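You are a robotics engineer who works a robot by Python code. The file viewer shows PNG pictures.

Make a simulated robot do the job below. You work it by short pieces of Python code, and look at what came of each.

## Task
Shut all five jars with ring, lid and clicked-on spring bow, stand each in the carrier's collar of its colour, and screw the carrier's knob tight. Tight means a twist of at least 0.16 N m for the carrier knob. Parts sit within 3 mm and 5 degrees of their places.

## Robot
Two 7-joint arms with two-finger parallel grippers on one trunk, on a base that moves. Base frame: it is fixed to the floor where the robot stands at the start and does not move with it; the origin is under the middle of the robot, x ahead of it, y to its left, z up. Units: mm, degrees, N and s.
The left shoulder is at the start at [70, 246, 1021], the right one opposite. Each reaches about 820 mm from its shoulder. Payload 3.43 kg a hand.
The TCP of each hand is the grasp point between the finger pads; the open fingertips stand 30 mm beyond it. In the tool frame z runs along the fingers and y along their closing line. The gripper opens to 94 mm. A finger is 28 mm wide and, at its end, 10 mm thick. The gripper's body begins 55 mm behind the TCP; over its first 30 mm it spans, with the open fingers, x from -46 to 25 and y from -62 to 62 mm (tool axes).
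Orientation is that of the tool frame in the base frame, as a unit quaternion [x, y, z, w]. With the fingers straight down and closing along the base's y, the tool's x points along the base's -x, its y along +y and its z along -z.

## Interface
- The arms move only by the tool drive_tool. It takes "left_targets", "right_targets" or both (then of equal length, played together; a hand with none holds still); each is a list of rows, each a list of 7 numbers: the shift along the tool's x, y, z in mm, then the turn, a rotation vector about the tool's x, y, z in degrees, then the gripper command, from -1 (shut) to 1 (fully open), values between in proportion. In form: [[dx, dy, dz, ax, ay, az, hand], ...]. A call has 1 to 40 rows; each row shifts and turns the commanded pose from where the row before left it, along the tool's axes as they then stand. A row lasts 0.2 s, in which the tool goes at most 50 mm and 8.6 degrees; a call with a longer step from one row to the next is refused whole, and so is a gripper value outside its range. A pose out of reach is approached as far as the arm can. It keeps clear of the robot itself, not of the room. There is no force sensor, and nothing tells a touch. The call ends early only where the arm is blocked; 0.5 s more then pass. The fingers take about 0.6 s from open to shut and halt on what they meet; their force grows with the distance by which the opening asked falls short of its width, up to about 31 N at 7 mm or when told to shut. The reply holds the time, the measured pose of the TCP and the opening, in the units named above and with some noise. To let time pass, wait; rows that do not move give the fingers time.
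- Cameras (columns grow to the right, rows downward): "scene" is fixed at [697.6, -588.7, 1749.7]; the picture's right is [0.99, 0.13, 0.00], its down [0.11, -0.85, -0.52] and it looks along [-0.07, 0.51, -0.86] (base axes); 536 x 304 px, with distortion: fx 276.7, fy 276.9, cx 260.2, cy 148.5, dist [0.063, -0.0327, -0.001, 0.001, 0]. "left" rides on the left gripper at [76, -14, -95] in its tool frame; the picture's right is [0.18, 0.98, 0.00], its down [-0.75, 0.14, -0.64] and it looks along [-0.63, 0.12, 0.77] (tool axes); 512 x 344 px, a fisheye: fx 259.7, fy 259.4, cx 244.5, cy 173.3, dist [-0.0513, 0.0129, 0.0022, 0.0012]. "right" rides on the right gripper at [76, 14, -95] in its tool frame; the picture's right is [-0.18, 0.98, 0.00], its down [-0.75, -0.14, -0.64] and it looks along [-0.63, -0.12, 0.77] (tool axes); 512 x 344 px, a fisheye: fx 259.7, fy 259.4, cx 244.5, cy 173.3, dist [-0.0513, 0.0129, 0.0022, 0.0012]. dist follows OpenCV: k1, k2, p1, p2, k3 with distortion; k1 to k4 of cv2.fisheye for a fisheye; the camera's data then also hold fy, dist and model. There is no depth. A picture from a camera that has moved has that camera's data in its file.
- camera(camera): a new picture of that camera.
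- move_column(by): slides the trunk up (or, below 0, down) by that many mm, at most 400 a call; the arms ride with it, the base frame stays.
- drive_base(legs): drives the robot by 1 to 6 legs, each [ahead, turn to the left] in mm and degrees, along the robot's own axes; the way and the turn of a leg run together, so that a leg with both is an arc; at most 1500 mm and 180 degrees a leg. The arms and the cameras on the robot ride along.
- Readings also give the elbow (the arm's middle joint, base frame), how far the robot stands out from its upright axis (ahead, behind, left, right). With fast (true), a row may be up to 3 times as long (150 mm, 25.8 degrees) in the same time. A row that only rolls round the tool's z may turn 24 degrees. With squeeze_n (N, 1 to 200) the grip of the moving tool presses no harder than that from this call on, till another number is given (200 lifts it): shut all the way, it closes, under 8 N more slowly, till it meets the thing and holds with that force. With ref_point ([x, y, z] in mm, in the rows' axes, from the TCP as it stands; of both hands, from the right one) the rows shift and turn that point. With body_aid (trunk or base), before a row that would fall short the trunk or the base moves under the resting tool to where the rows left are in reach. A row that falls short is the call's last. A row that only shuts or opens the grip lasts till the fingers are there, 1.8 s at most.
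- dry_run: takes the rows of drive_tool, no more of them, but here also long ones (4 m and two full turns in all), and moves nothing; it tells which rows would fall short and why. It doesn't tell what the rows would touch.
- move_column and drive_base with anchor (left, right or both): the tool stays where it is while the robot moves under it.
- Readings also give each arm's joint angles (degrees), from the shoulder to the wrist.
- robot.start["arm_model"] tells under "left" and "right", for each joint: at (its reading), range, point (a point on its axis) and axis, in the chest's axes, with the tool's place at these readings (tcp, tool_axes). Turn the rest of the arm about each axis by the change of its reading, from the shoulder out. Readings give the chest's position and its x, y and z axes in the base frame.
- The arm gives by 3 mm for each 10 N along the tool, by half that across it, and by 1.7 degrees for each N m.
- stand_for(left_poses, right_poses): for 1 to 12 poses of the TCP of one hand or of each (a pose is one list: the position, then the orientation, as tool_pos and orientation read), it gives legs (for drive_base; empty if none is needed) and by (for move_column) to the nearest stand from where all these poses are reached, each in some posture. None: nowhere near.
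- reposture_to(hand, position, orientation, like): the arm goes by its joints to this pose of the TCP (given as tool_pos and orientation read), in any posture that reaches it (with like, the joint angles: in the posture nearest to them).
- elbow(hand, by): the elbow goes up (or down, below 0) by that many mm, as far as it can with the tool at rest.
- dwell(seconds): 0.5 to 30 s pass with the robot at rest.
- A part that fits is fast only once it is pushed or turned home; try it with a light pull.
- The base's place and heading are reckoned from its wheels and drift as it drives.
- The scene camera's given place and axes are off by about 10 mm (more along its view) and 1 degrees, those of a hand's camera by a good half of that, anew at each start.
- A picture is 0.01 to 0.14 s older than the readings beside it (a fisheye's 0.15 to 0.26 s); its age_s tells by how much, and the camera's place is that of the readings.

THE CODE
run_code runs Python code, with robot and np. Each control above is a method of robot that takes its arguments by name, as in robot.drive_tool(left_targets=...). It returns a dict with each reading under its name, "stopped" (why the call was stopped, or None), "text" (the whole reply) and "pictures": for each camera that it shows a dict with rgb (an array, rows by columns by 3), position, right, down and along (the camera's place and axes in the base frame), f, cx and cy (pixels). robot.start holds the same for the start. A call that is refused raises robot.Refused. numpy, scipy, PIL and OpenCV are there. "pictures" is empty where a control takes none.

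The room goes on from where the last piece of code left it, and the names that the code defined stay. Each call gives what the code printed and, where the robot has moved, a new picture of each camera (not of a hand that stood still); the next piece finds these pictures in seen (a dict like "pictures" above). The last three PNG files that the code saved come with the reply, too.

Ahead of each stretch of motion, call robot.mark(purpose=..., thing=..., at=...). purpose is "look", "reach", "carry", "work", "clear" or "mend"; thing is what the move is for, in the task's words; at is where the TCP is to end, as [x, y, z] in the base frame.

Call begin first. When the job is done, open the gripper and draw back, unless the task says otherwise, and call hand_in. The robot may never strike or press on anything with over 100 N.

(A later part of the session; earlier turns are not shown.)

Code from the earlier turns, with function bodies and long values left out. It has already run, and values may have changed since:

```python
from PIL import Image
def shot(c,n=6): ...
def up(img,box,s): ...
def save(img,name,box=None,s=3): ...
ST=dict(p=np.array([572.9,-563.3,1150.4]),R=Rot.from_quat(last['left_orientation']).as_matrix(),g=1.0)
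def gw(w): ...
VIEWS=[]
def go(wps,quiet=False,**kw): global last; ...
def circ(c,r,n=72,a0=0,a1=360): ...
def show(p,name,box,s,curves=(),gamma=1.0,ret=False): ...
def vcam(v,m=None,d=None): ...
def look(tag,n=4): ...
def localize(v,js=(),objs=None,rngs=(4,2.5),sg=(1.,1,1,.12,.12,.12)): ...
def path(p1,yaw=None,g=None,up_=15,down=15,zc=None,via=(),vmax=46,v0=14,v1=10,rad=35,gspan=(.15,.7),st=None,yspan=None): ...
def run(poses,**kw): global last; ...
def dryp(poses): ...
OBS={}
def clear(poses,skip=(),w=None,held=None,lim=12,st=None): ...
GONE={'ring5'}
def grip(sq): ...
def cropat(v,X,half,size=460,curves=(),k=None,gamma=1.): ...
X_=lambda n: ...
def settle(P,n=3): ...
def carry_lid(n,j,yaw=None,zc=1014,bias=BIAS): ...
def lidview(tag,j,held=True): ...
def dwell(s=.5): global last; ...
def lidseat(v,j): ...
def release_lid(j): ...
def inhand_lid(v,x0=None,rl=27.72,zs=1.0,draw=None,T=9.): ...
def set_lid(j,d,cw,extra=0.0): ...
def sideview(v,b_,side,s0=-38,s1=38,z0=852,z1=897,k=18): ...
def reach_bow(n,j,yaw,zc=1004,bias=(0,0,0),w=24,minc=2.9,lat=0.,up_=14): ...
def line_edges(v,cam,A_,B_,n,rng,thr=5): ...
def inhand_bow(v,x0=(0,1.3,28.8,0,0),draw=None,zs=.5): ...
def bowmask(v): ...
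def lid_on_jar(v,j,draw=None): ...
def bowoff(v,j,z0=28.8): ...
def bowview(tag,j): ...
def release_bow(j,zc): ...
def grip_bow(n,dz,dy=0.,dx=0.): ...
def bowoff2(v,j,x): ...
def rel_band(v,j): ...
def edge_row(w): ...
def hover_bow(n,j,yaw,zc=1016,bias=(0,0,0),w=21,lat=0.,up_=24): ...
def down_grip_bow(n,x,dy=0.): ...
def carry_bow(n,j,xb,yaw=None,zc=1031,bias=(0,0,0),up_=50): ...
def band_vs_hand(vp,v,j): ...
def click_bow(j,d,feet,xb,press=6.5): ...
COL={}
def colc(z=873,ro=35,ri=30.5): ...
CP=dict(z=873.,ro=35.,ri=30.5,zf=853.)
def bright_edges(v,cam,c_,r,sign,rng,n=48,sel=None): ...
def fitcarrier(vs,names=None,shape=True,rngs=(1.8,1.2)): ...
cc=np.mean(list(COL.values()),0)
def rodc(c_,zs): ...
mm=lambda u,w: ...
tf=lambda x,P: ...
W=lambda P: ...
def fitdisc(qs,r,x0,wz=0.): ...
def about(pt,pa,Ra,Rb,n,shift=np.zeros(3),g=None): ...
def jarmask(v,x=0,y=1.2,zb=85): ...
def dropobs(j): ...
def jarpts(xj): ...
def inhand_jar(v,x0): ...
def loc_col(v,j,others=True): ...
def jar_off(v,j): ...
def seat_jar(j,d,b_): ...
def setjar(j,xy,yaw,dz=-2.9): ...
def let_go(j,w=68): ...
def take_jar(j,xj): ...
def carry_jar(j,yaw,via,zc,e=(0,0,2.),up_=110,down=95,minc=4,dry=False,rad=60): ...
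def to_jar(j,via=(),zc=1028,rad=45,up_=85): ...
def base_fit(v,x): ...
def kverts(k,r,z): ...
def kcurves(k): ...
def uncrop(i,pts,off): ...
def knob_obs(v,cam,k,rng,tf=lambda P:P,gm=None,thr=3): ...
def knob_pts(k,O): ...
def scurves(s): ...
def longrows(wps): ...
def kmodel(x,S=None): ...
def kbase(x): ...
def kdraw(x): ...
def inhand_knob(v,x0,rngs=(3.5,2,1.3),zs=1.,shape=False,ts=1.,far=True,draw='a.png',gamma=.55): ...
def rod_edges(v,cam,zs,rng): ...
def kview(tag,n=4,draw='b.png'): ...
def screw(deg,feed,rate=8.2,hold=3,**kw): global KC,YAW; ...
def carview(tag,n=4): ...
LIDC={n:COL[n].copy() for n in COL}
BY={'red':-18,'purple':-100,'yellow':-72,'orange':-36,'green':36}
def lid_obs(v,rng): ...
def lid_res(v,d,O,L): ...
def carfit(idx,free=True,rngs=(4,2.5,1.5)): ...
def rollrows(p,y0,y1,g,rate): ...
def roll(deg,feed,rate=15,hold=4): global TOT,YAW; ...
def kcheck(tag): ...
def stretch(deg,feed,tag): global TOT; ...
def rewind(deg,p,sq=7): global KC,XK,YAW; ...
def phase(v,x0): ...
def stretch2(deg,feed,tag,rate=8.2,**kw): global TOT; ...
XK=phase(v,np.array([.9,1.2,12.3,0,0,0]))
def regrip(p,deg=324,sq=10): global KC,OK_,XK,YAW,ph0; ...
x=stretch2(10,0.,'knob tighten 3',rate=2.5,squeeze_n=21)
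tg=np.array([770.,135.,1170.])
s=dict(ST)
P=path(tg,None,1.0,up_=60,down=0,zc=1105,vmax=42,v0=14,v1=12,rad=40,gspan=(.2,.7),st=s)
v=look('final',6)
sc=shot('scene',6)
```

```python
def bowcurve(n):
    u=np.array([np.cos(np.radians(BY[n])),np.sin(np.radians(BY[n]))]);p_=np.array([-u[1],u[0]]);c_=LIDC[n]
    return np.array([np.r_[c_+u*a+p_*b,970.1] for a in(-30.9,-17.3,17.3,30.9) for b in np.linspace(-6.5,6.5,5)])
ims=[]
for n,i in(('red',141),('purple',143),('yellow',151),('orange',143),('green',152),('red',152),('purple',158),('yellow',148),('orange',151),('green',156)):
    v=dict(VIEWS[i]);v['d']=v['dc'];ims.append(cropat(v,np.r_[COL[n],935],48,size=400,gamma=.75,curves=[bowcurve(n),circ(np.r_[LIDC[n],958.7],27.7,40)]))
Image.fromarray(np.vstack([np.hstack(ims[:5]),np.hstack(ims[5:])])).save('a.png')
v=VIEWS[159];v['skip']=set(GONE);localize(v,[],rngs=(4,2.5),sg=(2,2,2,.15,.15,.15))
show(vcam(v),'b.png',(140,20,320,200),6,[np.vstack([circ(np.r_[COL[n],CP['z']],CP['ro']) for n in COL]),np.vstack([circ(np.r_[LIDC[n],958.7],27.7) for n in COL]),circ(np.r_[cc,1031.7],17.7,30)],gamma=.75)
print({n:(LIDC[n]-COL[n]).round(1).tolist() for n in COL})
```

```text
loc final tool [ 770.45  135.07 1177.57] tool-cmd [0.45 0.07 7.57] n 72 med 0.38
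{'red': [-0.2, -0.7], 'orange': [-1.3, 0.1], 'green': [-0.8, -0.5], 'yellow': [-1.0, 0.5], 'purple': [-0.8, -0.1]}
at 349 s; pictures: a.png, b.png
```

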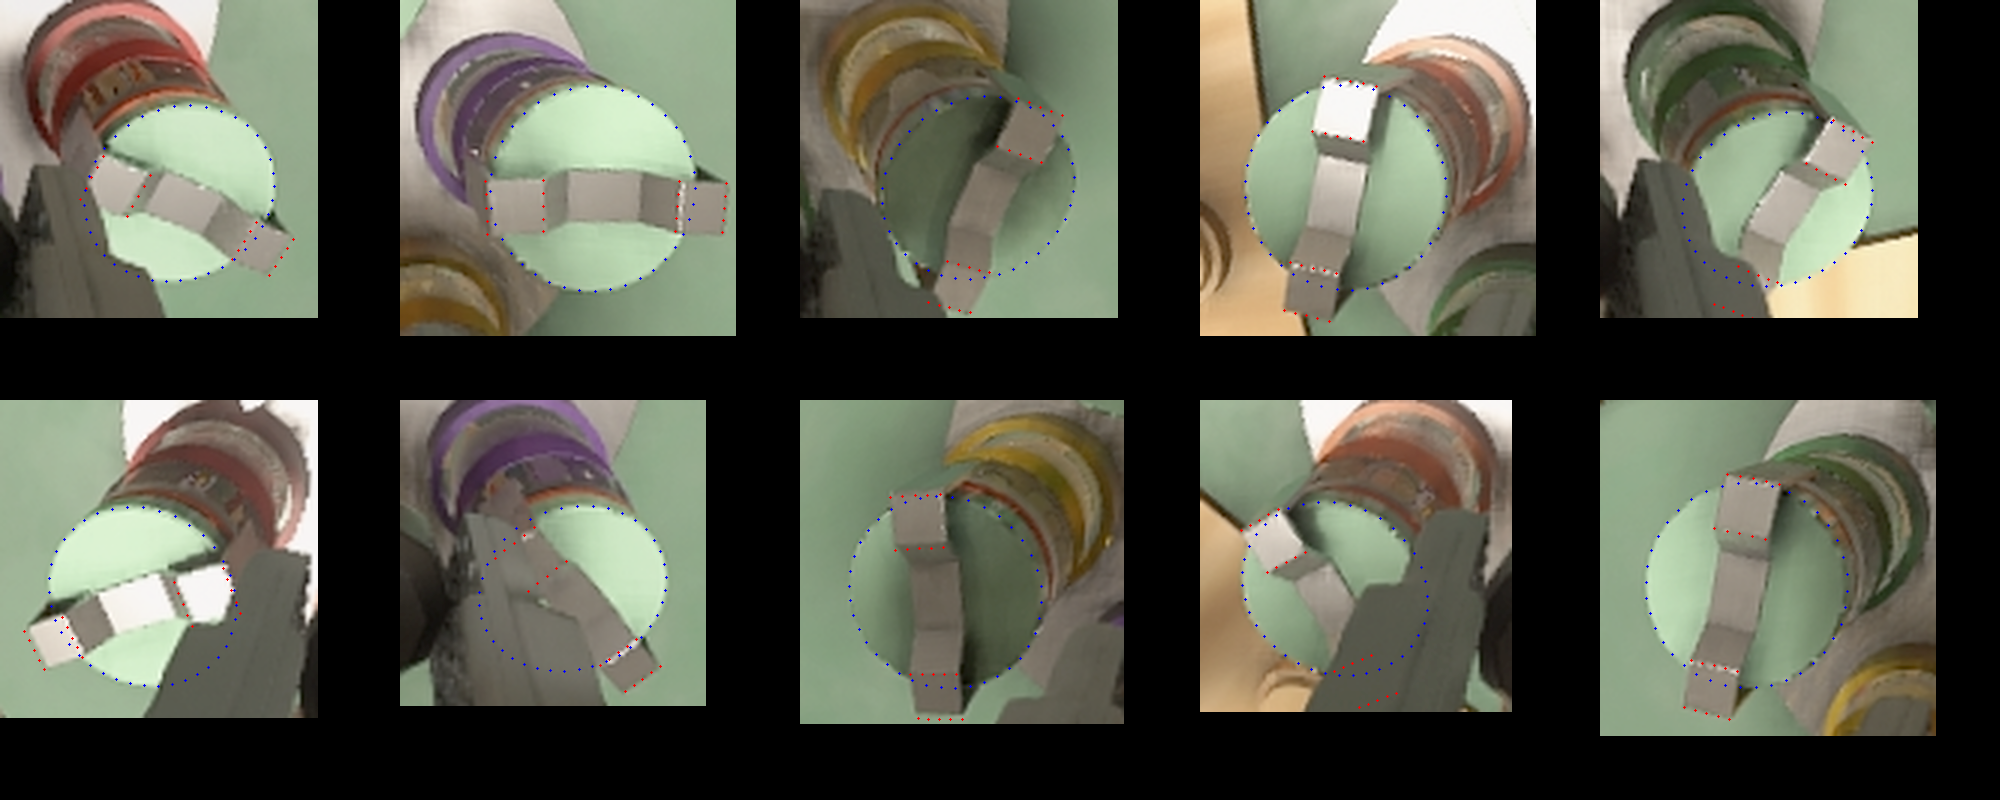

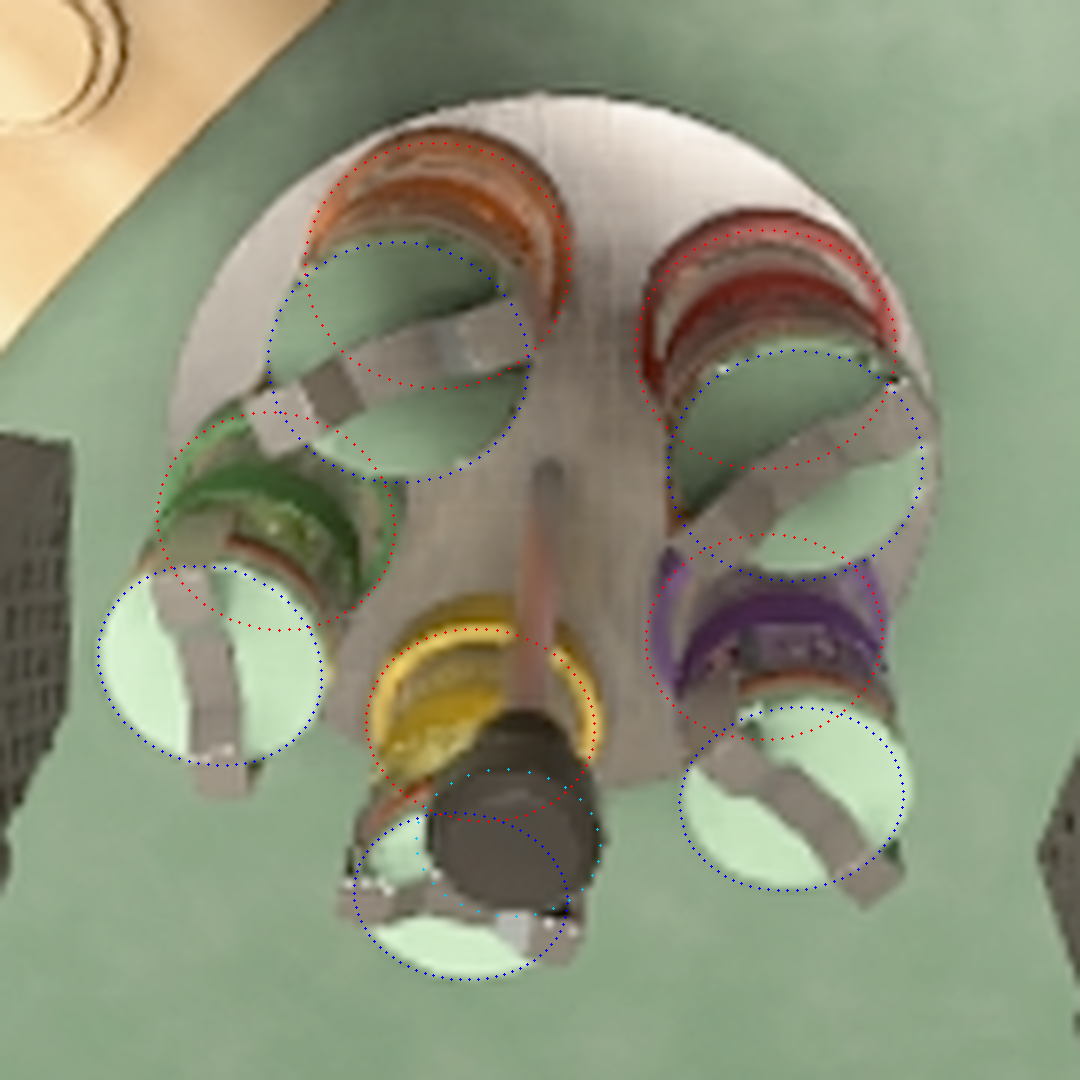

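Request:
hand_in()

```text
Handed in.
```

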